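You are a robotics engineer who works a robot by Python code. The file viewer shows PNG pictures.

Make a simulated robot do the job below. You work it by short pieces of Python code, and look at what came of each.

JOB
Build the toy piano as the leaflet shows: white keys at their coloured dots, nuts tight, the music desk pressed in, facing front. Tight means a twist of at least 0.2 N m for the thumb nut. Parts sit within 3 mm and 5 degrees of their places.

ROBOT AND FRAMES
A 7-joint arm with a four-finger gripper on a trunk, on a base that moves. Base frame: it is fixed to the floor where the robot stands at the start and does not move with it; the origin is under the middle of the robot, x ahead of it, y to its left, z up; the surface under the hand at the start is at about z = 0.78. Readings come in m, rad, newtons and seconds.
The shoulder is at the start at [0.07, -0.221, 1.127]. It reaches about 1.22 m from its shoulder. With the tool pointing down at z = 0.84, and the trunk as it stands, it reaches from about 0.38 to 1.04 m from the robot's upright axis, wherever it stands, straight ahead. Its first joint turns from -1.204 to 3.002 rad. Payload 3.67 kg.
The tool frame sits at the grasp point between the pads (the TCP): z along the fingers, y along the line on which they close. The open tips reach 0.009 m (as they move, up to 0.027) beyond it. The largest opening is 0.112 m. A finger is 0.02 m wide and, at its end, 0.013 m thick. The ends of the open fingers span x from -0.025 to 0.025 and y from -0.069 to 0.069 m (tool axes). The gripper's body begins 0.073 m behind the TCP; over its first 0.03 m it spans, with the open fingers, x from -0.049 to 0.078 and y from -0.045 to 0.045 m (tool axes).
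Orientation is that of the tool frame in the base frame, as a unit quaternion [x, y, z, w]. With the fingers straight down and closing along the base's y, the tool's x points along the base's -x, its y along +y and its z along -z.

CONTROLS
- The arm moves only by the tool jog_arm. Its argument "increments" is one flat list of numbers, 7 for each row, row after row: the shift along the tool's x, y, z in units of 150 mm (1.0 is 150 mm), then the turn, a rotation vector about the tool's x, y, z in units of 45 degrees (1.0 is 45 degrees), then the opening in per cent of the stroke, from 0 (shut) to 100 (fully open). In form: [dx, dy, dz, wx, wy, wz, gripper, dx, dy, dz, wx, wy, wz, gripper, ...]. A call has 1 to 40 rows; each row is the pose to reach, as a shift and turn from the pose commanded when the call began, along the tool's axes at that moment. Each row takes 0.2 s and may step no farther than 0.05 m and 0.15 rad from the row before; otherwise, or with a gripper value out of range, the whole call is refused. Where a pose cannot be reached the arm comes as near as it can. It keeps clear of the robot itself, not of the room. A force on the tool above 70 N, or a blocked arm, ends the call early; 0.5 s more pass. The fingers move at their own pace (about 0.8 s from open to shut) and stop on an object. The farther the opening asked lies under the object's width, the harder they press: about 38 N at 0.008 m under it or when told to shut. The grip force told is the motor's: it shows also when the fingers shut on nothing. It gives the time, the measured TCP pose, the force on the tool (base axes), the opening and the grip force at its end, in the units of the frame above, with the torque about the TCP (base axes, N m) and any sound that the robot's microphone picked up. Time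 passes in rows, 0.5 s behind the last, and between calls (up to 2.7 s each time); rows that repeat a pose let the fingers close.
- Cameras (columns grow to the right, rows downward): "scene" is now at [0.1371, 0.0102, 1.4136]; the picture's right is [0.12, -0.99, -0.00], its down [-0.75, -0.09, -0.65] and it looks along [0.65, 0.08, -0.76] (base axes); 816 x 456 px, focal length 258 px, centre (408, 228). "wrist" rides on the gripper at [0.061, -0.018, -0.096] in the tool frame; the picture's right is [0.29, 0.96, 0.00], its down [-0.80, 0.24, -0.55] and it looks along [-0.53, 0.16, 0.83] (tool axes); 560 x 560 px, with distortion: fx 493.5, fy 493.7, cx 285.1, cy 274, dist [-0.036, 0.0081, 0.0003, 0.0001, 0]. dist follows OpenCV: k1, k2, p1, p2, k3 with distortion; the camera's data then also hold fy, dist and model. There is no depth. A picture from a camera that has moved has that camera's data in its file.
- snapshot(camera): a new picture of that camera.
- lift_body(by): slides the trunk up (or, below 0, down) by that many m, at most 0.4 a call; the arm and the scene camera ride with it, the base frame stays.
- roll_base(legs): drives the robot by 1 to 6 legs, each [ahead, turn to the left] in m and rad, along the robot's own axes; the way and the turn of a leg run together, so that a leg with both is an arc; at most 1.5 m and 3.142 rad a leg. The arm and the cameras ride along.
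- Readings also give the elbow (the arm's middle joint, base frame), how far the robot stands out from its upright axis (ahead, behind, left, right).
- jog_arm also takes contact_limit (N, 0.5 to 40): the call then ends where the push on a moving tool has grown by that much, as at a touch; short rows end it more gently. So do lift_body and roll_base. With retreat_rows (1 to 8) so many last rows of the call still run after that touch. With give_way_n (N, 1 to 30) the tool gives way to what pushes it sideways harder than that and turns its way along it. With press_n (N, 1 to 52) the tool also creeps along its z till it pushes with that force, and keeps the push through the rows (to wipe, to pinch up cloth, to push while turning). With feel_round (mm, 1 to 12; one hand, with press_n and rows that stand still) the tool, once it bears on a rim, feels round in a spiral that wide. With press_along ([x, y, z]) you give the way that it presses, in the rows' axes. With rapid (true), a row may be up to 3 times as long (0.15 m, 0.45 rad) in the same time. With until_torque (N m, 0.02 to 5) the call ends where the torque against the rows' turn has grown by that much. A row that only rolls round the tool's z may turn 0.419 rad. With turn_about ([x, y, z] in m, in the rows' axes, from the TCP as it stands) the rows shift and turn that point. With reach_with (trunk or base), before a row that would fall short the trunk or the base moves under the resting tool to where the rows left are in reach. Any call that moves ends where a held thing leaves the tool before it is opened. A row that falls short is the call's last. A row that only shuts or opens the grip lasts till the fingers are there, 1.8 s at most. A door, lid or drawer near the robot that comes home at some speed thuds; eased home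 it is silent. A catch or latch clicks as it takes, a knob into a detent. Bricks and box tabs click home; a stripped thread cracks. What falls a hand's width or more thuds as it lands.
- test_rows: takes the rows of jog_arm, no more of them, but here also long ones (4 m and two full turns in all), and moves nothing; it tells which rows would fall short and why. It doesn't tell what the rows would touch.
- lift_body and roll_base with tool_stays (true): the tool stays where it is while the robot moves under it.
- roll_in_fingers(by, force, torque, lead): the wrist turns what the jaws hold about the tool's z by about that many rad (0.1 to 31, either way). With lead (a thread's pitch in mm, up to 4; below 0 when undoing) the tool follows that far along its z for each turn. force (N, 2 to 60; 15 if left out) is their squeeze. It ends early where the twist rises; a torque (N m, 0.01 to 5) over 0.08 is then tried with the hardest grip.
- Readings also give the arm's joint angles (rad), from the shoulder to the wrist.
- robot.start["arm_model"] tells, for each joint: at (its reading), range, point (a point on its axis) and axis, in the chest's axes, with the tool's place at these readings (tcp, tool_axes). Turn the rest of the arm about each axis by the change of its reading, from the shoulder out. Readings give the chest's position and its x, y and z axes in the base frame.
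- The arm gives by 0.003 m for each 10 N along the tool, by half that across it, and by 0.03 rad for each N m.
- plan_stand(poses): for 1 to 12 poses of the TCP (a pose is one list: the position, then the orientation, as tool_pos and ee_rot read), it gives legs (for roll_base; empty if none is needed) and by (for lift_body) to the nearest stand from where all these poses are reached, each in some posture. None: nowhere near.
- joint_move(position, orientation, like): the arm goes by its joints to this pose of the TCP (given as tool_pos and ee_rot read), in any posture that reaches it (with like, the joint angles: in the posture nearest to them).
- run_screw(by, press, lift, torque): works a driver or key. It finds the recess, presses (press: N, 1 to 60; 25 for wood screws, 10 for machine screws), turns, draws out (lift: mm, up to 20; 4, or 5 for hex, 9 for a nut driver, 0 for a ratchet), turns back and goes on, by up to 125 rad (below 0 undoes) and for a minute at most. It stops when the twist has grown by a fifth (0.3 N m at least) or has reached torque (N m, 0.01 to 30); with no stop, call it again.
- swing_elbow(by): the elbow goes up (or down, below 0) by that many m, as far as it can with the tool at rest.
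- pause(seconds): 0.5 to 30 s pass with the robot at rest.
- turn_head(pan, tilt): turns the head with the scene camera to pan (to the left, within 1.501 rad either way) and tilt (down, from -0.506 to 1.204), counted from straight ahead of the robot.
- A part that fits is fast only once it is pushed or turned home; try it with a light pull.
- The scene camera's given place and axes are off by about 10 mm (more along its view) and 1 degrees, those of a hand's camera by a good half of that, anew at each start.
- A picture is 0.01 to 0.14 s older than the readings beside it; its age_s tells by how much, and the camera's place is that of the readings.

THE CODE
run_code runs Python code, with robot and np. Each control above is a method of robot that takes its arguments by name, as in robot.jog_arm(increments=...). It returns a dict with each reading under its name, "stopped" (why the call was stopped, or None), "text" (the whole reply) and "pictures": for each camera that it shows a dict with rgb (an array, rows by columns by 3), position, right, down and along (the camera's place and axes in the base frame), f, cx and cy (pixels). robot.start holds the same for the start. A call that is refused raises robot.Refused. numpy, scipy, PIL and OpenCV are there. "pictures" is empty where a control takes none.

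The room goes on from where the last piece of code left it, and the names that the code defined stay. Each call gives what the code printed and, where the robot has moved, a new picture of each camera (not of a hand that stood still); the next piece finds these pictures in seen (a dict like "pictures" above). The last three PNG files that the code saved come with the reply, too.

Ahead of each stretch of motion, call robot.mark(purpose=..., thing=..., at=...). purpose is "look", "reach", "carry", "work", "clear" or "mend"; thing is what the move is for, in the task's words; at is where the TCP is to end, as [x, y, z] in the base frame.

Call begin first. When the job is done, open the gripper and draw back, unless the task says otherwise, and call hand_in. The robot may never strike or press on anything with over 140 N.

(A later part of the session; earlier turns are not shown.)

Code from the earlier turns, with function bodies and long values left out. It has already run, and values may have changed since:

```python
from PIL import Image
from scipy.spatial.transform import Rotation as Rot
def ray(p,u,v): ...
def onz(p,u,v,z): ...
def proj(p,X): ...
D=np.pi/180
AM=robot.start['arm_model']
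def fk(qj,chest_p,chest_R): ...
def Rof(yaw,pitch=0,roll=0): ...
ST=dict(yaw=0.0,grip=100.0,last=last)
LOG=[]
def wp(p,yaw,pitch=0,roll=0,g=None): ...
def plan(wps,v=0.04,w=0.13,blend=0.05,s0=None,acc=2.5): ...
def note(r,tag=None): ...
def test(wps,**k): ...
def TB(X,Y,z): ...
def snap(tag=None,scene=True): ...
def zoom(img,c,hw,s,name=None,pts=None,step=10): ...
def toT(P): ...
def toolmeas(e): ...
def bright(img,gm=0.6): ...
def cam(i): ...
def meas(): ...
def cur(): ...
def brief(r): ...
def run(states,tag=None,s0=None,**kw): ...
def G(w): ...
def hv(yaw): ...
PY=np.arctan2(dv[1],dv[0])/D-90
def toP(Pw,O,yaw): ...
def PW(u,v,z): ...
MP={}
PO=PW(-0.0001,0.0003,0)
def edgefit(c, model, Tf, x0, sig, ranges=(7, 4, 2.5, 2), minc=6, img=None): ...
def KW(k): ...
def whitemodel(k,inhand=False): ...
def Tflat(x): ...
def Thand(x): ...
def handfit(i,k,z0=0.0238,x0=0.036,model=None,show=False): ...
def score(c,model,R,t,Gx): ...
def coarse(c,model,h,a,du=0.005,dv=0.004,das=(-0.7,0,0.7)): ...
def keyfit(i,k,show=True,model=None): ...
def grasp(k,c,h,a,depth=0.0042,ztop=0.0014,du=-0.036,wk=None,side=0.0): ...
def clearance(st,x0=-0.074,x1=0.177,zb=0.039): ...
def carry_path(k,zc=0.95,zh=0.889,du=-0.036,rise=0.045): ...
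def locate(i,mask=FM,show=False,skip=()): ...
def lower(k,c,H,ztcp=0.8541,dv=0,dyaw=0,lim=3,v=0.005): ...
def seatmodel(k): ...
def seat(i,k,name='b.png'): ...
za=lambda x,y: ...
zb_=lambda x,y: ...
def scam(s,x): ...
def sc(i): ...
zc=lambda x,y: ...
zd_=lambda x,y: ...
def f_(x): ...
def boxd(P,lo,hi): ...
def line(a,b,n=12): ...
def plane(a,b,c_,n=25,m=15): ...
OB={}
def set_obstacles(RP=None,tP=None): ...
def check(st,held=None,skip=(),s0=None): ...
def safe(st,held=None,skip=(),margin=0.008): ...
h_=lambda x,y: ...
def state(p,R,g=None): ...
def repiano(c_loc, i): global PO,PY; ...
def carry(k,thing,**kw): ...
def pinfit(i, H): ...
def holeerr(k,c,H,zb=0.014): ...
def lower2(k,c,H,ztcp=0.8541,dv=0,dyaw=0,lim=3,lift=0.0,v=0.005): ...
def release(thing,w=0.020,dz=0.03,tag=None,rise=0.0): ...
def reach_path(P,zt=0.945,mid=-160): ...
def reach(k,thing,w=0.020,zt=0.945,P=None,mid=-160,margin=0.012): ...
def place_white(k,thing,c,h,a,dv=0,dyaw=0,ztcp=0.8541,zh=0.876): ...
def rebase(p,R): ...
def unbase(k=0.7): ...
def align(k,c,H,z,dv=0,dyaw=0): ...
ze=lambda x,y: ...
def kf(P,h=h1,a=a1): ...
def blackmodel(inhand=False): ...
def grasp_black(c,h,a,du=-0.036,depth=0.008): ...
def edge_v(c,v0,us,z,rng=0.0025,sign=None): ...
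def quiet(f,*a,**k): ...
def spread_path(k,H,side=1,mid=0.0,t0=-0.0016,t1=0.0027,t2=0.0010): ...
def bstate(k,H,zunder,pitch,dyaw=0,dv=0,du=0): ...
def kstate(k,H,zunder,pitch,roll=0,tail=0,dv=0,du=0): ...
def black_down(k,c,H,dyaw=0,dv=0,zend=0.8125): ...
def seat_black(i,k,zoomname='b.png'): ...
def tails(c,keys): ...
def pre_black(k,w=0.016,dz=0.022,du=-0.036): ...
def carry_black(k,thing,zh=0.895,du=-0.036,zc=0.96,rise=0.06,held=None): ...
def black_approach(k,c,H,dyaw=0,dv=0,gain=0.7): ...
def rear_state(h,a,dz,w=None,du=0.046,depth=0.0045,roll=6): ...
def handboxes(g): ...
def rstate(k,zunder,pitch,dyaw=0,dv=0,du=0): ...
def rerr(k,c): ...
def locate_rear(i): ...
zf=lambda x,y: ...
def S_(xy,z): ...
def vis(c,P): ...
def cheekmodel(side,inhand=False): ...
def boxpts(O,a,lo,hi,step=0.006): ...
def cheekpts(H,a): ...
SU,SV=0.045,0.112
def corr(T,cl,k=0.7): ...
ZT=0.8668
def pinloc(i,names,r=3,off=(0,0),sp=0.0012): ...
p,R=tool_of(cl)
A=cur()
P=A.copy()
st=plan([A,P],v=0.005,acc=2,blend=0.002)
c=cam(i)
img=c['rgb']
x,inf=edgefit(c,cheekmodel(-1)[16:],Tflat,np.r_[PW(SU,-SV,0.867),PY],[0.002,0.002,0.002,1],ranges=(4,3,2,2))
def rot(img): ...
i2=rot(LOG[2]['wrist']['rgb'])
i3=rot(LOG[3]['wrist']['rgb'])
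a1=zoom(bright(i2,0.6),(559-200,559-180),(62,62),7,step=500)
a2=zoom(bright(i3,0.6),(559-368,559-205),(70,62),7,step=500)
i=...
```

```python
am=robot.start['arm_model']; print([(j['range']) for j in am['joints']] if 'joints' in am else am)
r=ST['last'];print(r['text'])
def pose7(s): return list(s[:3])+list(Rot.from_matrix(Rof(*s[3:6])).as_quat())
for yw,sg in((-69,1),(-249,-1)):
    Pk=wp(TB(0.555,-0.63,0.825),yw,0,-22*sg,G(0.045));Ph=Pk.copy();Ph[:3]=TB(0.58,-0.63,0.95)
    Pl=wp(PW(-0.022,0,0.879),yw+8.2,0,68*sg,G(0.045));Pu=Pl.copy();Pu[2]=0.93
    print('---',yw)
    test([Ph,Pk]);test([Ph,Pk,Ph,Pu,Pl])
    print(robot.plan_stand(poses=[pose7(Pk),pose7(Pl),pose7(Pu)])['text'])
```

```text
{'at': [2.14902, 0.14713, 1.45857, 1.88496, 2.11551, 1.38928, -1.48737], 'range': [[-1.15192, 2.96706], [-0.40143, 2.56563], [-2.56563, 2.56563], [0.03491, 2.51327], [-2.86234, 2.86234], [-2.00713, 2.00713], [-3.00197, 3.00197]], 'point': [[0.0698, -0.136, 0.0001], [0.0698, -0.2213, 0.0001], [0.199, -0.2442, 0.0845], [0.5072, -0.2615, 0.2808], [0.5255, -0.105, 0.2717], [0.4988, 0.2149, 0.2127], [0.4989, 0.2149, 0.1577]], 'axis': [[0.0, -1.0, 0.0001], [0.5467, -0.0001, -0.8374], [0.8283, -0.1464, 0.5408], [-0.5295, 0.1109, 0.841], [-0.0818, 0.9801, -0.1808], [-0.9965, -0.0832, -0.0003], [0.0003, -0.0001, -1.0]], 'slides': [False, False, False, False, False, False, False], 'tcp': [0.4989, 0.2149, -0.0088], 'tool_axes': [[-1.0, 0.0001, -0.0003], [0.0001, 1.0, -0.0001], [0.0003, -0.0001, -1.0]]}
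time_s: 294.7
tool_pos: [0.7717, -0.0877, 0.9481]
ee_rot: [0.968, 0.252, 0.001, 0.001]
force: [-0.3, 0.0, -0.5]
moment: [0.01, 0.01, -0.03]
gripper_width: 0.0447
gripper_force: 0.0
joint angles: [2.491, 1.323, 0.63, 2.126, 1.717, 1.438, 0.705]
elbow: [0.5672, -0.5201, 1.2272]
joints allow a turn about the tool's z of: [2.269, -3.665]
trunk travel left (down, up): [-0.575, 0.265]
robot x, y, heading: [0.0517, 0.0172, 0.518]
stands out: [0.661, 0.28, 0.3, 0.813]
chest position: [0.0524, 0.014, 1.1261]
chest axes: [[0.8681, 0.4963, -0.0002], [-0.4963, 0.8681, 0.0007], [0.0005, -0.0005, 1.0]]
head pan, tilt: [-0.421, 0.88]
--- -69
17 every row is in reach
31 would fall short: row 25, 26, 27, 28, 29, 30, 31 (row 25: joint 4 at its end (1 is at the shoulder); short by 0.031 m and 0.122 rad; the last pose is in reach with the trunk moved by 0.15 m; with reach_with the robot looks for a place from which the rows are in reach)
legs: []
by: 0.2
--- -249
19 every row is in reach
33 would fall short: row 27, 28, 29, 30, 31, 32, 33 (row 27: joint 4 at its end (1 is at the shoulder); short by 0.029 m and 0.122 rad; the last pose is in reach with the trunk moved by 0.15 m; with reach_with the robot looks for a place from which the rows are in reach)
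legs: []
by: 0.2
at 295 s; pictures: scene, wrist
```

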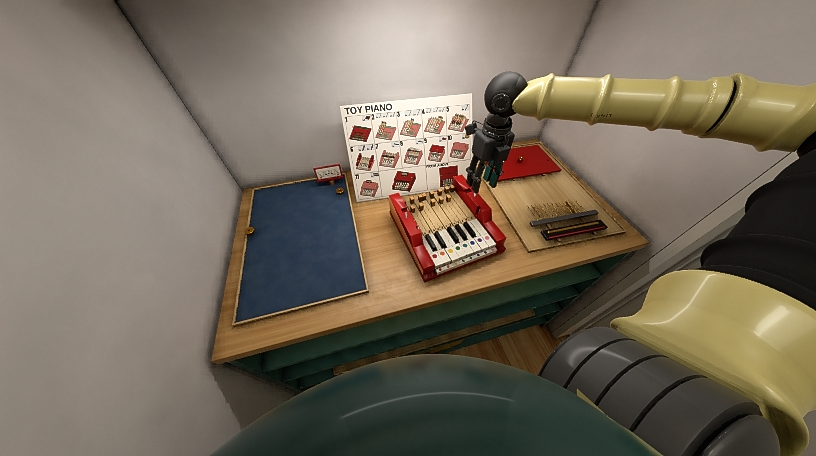

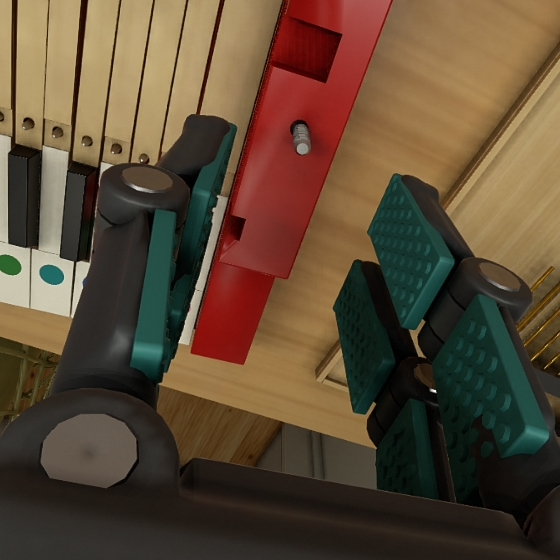

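```python
def chest():
    r=ST['last'];return np.array(r['chest position']),np.array(r['chest axes']).T
def simik(states,q0,cp,cR,dz=None):
    q=np.array(q0,float);out=[];lo,hi=np.array(AM['range']).T
    for k,s in enumerate(states):
        cpk=cp+[0,0,0 if dz is None else dz[k]]
        Rt=Rof(*s[3:6])
        def err(q):
            p,R,_=fk(q,cpk,cR);return np.r_[s[:3]-p,0.3*Rot.from_matrix(Rt@R.T).as_rotvec()]
        for it in range(12):
            e=err(q);J=np.array([(e-err(q+1e-5*np.eye(7)[j]))/1e-5 for j in range(7)]).T
            q=np.clip(q+J.T@np.linalg.solve(J@J.T+1e-5*np.eye(6),e),lo,hi)
        pts=fk(q,cpk,cR)[2];out.append((q.copy(),toT(pts[3]),toT(pts[5]),np.linalg.norm(err(q))))
    return out
cp,cR=chest();q0=ST['last']['joint angles']
for yw,sg in((-69,1),(-249,-1)):
  for lift in(0.2,):
    Pk=wp(TB(0.555,-0.63,0.825),yw,0,-22*sg,G(0.045));Ph=Pk.copy();Ph[:3]=TB(0.58,-0.63,0.95)
    Pl=wp(PW(-0.022,0,0.879),yw+8.2,0,68*sg,G(0.045));Pu=Pl.copy();Pu[2]=0.93
    st=plan([Ph,Pk,Ph,Pu,Pl]);dz=np.minimum(np.arange(len(st))/8,1)*lift
    o=simik(st,q0,cp,cR,dz);print(yw,lift)
    for k in list(range(0,len(st),3))+[len(st)-1]: print(k,np.round(o[k][0],2),'elb',np.round(o[k][1],2),'wr',np.round(o[k][2],2),round(o[k][3],4))
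```

```text
-69 0.2
0 [2.49 1.34 0.63 2.12 1.73 1.45 0.66] elb [ 0.34 -0.69  1.22] wr [ 0.69 -0.36  1.17] 0.0
3 [2.48 1.54 0.58 2.09 1.65 1.47 0.19] elb [ 0.28 -0.72  1.21] wr [ 0.67 -0.44  1.17] 0.0
6 [ 2.44  1.68  0.54  1.99  1.61  1.52 -0.37] elb [ 0.24 -0.73  1.23] wr [ 0.67 -0.52  1.17] 0.0
9 [ 2.39  1.73  0.52  1.87  1.58  1.61 -0.88] elb [ 0.22 -0.73  1.26] wr [ 0.67 -0.59  1.16] 0.0
12 [ 2.33  1.75  0.51  1.79  1.49  1.67 -1.29] elb [ 0.2  -0.73  1.25] wr [ 0.66 -0.63  1.12] 0.0
15 [ 2.33  1.74  0.49  1.79  1.48  1.65 -1.29] elb [ 0.2  -0.73  1.25] wr [ 0.65 -0.63  1.11] 0.0
18 [ 2.36  1.89  0.63  2.04  1.32  1.59 -1.18] elb [ 0.15 -0.72  1.2 ] wr [ 0.6  -0.56  1.17] 0.0
21 [ 2.38  2.02  0.56  2.28  1.01  1.33 -1.04] elb [ 0.11 -0.7   1.16] wr [ 0.53 -0.47  1.15] 0.0
24 [ 2.46  2.15  0.34  2.44  0.54  1.08 -0.88] elb [ 0.08 -0.67  1.09] wr [ 0.46 -0.39  1.11] 0.0
27 [ 2.57  2.43  0.07  2.46  0.01  0.84 -0.85] elb [ 0.03 -0.58  0.98] wr [ 0.42 -0.31  1.03] 0.0
30 [ 2.57  2.57 -0.01  2.36 -0.2   0.64 -0.84] elb [-0.   -0.52  0.94] wr [ 0.41 -0.28  0.96] 0.0003
30 [ 2.57  2.57 -0.01  2.36 -0.2   0.64 -0.84] elb [-0.   -0.52  0.94] wr [ 0.41 -0.28  0.96] 0.0003
-249 0.2
0 [2.49 1.33 0.63 2.12 1.72 1.45 0.72] elb [ 0.34 -0.69  1.22] wr [ 0.69 -0.36  1.17] 0.0
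3 [2.47 1.44 0.54 2.14 1.55 1.46 1.01] elb [ 0.31 -0.71  1.25] wr [ 0.67 -0.4   1.17] 0.0
6 [2.42 1.53 0.47 2.09 1.43 1.49 1.3 ] elb [ 0.28 -0.72  1.28] wr [ 0.66 -0.44  1.17] 0.0
9 [2.39 1.6  0.43 1.99 1.41 1.54 1.55] elb [ 0.26 -0.72  1.3 ] wr [ 0.66 -0.5   1.16] 0.0
12 [2.41 1.72 0.5  1.88 1.44 1.71 1.75] elb [ 0.22 -0.73  1.26] wr [ 0.66 -0.58  1.16] 0.0
15 [2.39 1.75 0.39 1.77 1.46 1.61 1.85] elb [ 0.21 -0.73  1.24] wr [ 0.65 -0.63  1.08] 0.0
18 [2.39 1.8  0.54 1.84 1.45 1.73 1.87] elb [ 0.19 -0.73  1.23] wr [ 0.65 -0.62  1.15] 0.0
21 [2.41 1.96 0.6  2.13 1.22 1.54 2.  ] elb [ 0.14 -0.71  1.17] wr [ 0.58 -0.53  1.17] 0.0
24 [2.43 2.09 0.5  2.34 0.88 1.27 2.13] elb [ 0.09 -0.69  1.12] wr [ 0.51 -0.44  1.14] 0.0
27 [2.52 2.27 0.25 2.46 0.38 1.03 2.24] elb [ 0.06 -0.64  1.04] wr [ 0.45 -0.36  1.09] 0.0
30 [ 2.58  2.57  0.02  2.41 -0.12  0.7   2.24] elb [ 0.   -0.52  0.94] wr [ 0.41 -0.28  0.99] 0.0004
32 [ 2.57  2.57 -0.01  2.36 -0.2   0.64  2.3 ] elb [-0.   -0.52  0.94] wr [ 0.41 -0.28  0.96] 0.0004
at 295 s; pictures: none, as the robot has not moved
```

```python
zoom(bright(LOG[84]['scene']['rgb'],0.8),(720,228),(96,110),4,'a.png',step=20)
Image.fromarray(bright(LOG[0]['scene']['rgb'],0.8)).resize((1632,912),Image.BICUBIC).save('b.png')
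Image.fromarray(bright(LOG[1]['scene']['rgb'],0.8)).resize((1632,912),Image.BICUBIC).save('c.png')
s=sc(84)
for uv in[(775,238),(815,210),(815,232),(790,232)]:
    o,d=ray(s,*uv);oT,dT=toT(o),toT(d)
    print(uv,[np.round(oT+dT*(Y-oT[1])/dT[1],3) for Y in(-0.84,-0.78)])
print(toT(np.array([0.052,0.015,0])))
```

```text
(775, 238) [array([ 0.318, -0.84 ,  0.983]), array([ 0.309, -0.78 ,  1.014])]
(815, 210) [array([ 0.326, -0.84 ,  1.059]), array([ 0.316, -0.78 ,  1.085])]
(815, 232) [array([ 0.296, -0.84 ,  1.029]), array([ 0.289, -0.78 ,  1.057])]
(790, 232) [array([ 0.315, -0.84 ,  1.007]), array([ 0.306, -0.78 ,  1.036])]
[ 0.0539 -0.0046  0.    ]
at 295 s; pictures: a.png, b.png, c.png
```

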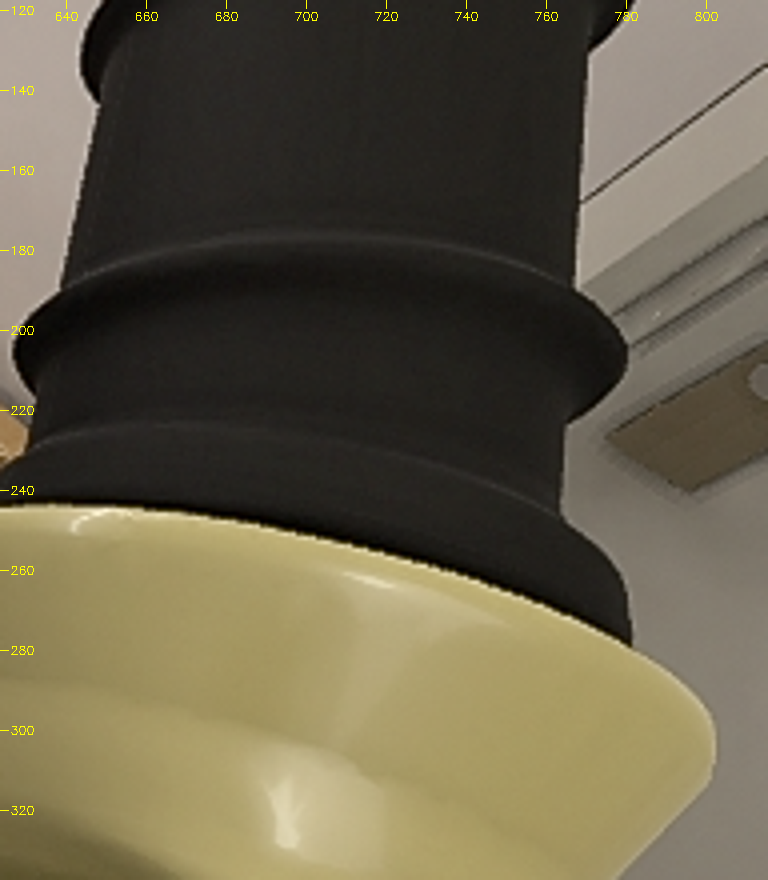

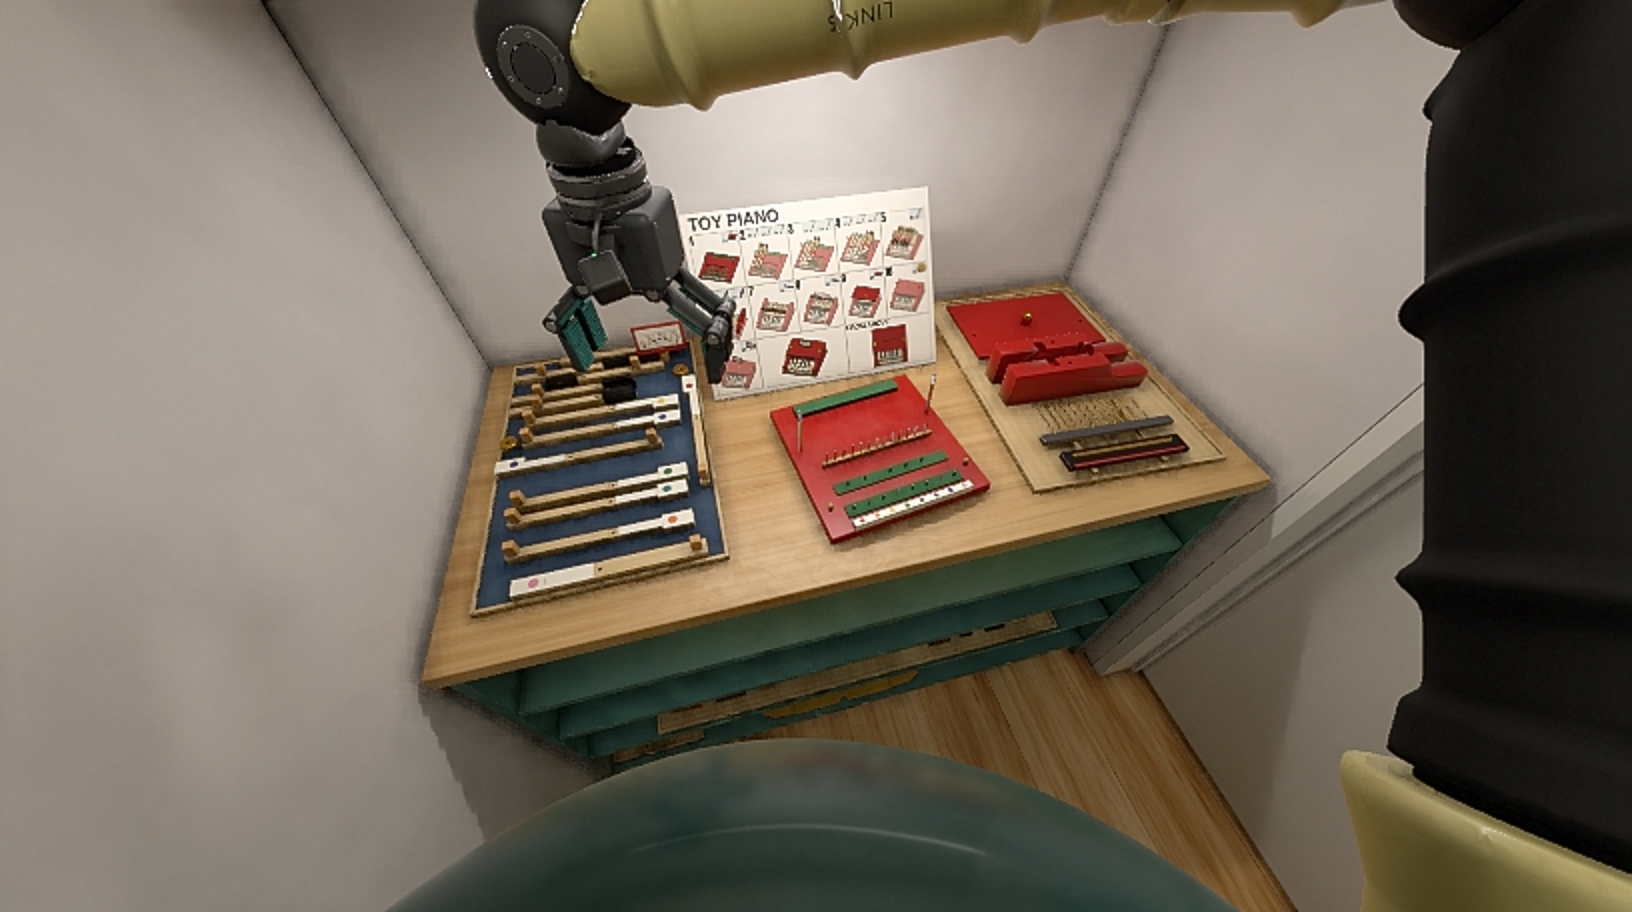

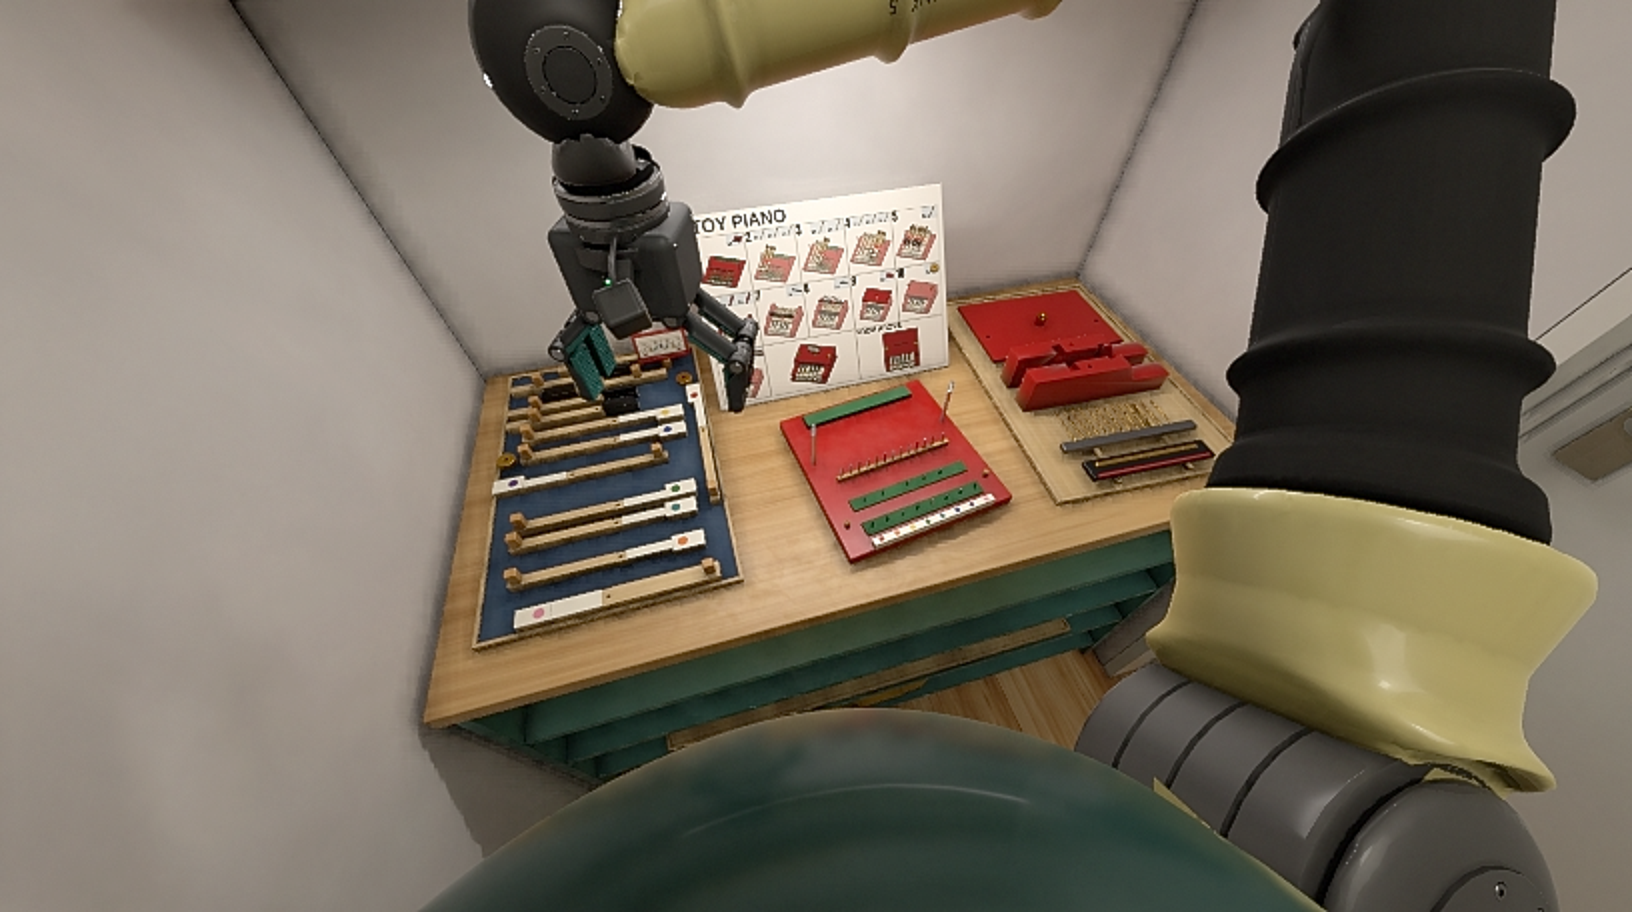

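```python
s=sc(0)
for uv in[(570,336),(620,412),(545,333),(537,325)]: print(uv,np.round(toT(onz(s,*uv,0.005)),3))
robot.mark(purpose="reach",thing="name board",at=list(TB(0.555,-0.63,0.825)))
m0=meas();r=robot.lift_body(by=0.2,tool_stays=True);note(r);brief(r);print(np.round((meas()-m0)[:3]*1000,1))
ST['cmd']=meas()
snap('trunk_up')
Image.fromarray(bright(LOG[-1]['scene']['rgb'],0.8)).resize((1632,912),Image.BICUBIC).save('b.png')
```

```text
(570, 336) [ 0.386 -0.976  0.005]
(620, 412) [ 0.045 -0.986  0.005]
(545, 333) [ 0.43  -0.856  0.005]
(537, 325) [ 0.478 -0.838  0.005]
t=298.4 pos=[ 0.7725 -0.0881  0.9458] ypr=[-150.82   -0.08    0.14] meas-cmd=[ 0.9 -1.6 -0.4][-0.07 -0.4   0.38] F=[0.4, 0.1, -0.6] M=[0.01, 0.06, -0.02] w=0.0447 gf=0.0 q=[2.155, 1.232, 0.531, 2.075, 1.499, 1.063, 0.773] elb=[0.6173, -0.4776, 1.4022] chz=1.3251 stop=None
[ 0.8 -0.4 -2.3]
snap 92 trunk_up
at 298 s; pictures: scene, wrist, b.png
```

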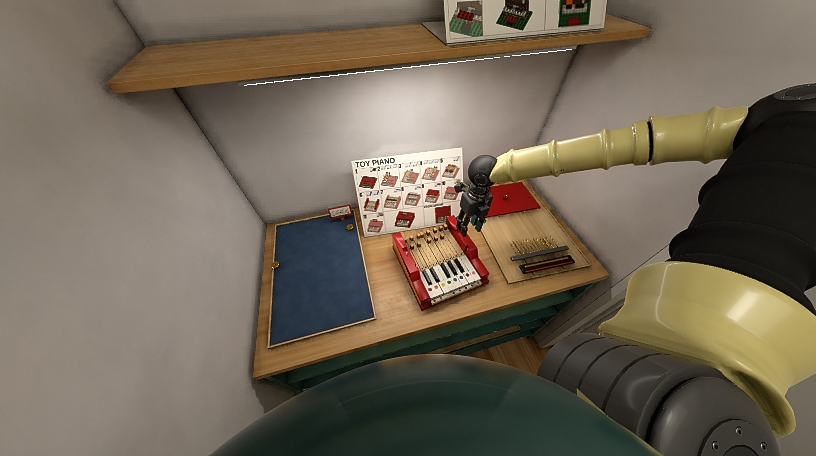

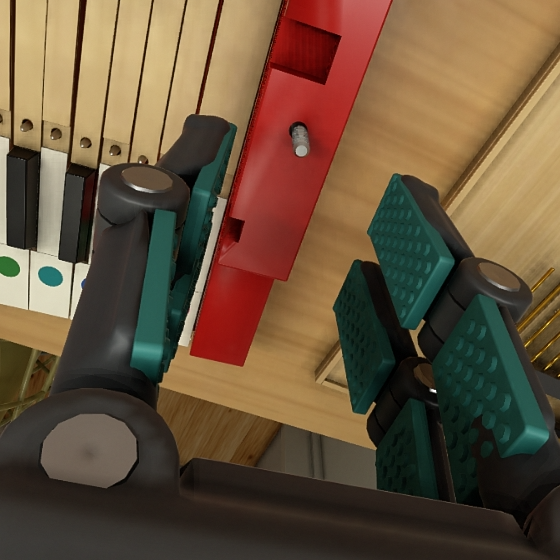

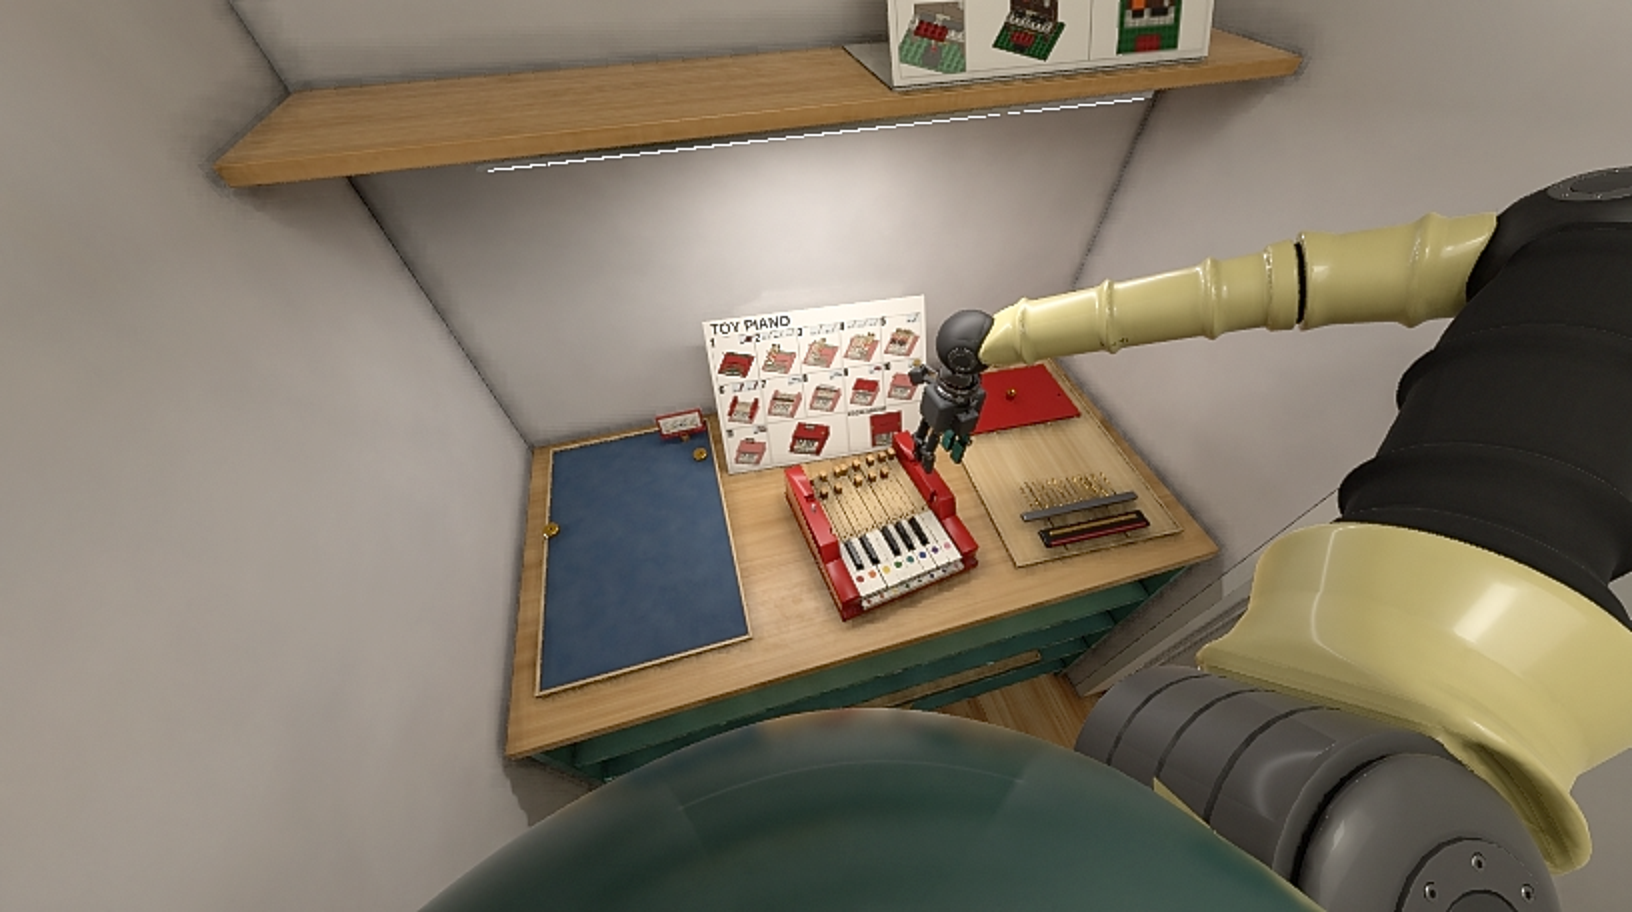

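```python
s=sc(92)
o,d=ray(s,175,90);oT,dT=toT(o),toT(d);q=oT+dT*(1.035-oT[0])/dT[0];print('shelf back-left',q)
for uv in[(113,93),(649,37)]: print('shelf front',toT(onz(s,*uv,q[2])))
for uv in[(520,267),(523.5,273.5),(571.5,255),(575,262)]: print(toT(onz(s,*uv,0.806)).round(3))
Ph=wp(TB(0.546+0.045,-0.672,0.925),-249.5,0,22,G(0.052))
s0=cur();A=s0.copy();A[2]=0.955;A[:2]+=(Ph[:2]-s0[:2])*0.25;A[3:6]+=(Ph[3:6]-s0[3:6])*0.2
st=plan([A,Ph],v=0.04);safe(st);test([A,Ph])
Pk=wp(TB(0.555,-0.62,0.825),-249.5,0,22,G(0.045))
Pl=wp(PW(-0.022,0.01,0.879),PY-270,0,-68,G(0.045));Pu=Pl.copy();Pu[2]=0.93
test([A,Ph,Pk,Ph,Pu,Pl])
```

```text
shelf back-left [1.035  0.3964 1.3152]
shelf front [1.0547 0.5454 1.3152]
shelf front [ 1.1067 -1.1956  1.3152]
[ 0.559 -0.526  0.806]
[ 0.532 -0.525  0.806]
[ 0.557 -0.738  0.806]
[ 0.527 -0.731  0.806]
clearance {'studs': 0.028, 'hammers': 0.077, 'wallR': 0.077, 'cheekRp': 0.052}
16 every row is in reach
33 every row is in reach
at 298 s; pictures: scene, wrist
```

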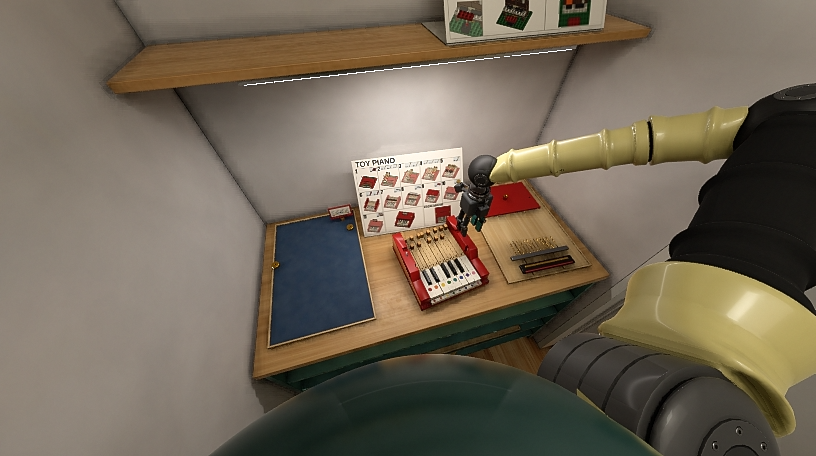

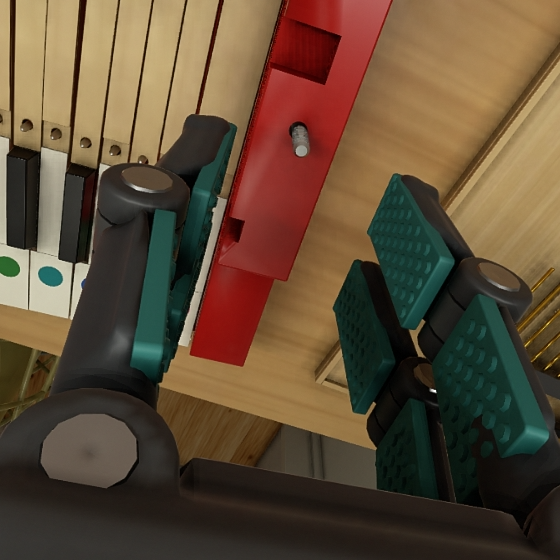

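```python
def onY(s,uv,Y):
    o,d=ray(s,*uv);oT,dT=toT(o),toT(d);return oT+dT*(Y-oT[1])/dT[1]
print('shelf',onY(s,(113,93),0.39),onY(s,(108,83),0.39),onY(s,(146,47),0.39),onY(s,(649,37),-0.85))
run(st);snap('board_hi');i=len(LOG)-1
c=cam(i)
zoom(bright(c['rgb'],0.6),(280,280),280,2.4,'a.png',step=20);
```

```text
shelf [0.8168 0.39   1.396 ] [0.8247 0.39   1.4105] [1.02   0.39   1.4145] [ 0.8393 -0.85    1.4009]
t=303.3 pos=[ 0.7923 -0.4146  0.9268] ypr=[-249.57   -0.04   22.29] meas-cmd=[-0.3  1.   1.8][-0.07 -0.04  0.29] F=[-0.7, -0.2, -0.4] M=[-0.05, 0.03, 0.02] w=0.052 gf=0.1 q=[2.356, 1.74, 0.545, 1.751, 1.485, 1.726, 1.827] elb=[0.4535, -0.6064, 1.2534] chz=1.3281 stop=None
snap 93 board_hi
at 303 s; pictures: scene, wrist, a.png
```

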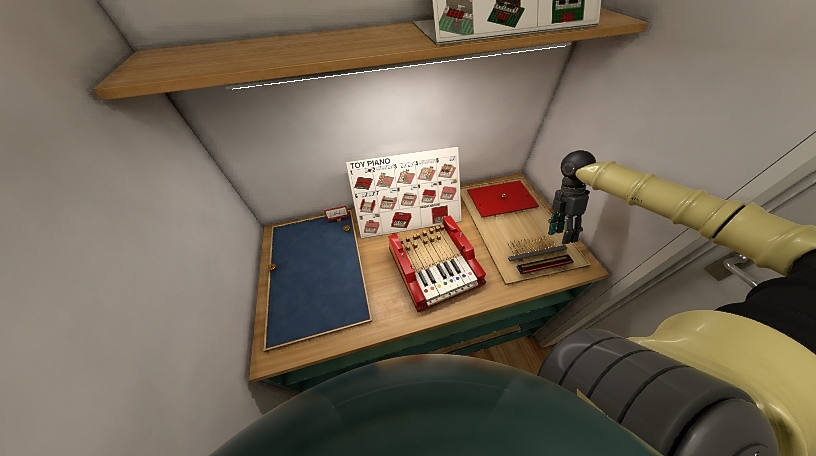

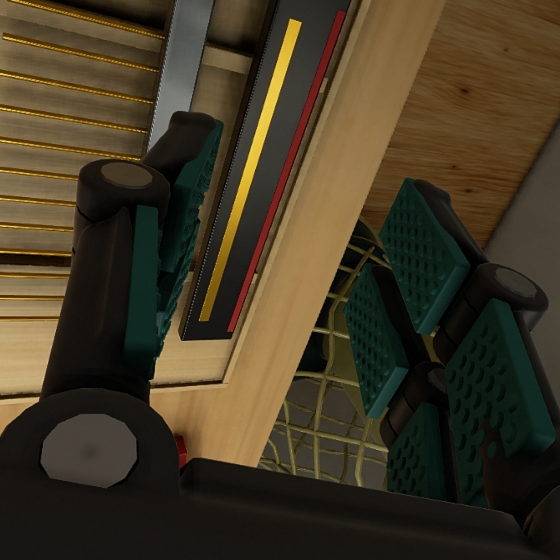

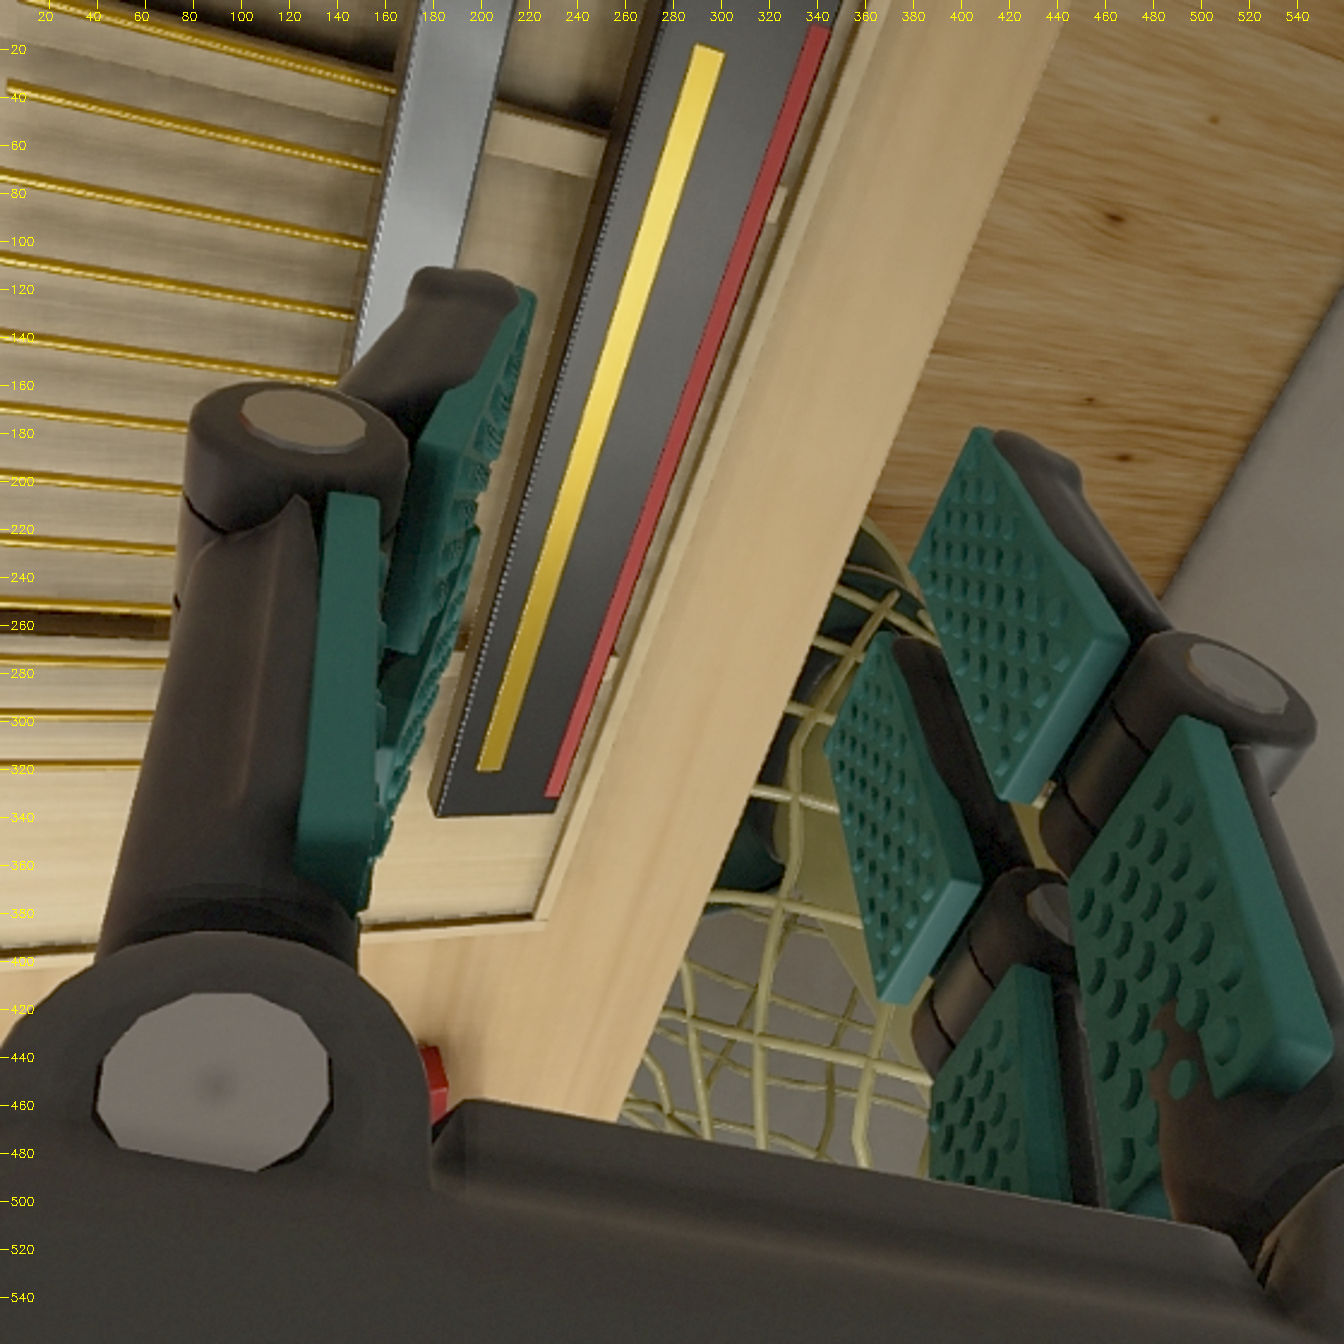

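```python
img=c['rgb']
zoom(bright(img,0.55),(260,55),(100,55),7,'a.png',step=10)
zoom(bright(img,0.55),(215,305),(55,45),11,'b.png',step=10)
a1=zoom(bright(LOG[86]['wrist']['rgb'],0.7),(40,225),(40,35),9,step=10)
a2=zoom(bright(LOG[87]['wrist']['rgb'],0.7),(25,262),(25,35),9,step=10)
Image.fromarray(np.hstack([a1,a2])).save('c.png')
```

```text
at 303 s; pictures: a.png, b.png, c.png
```

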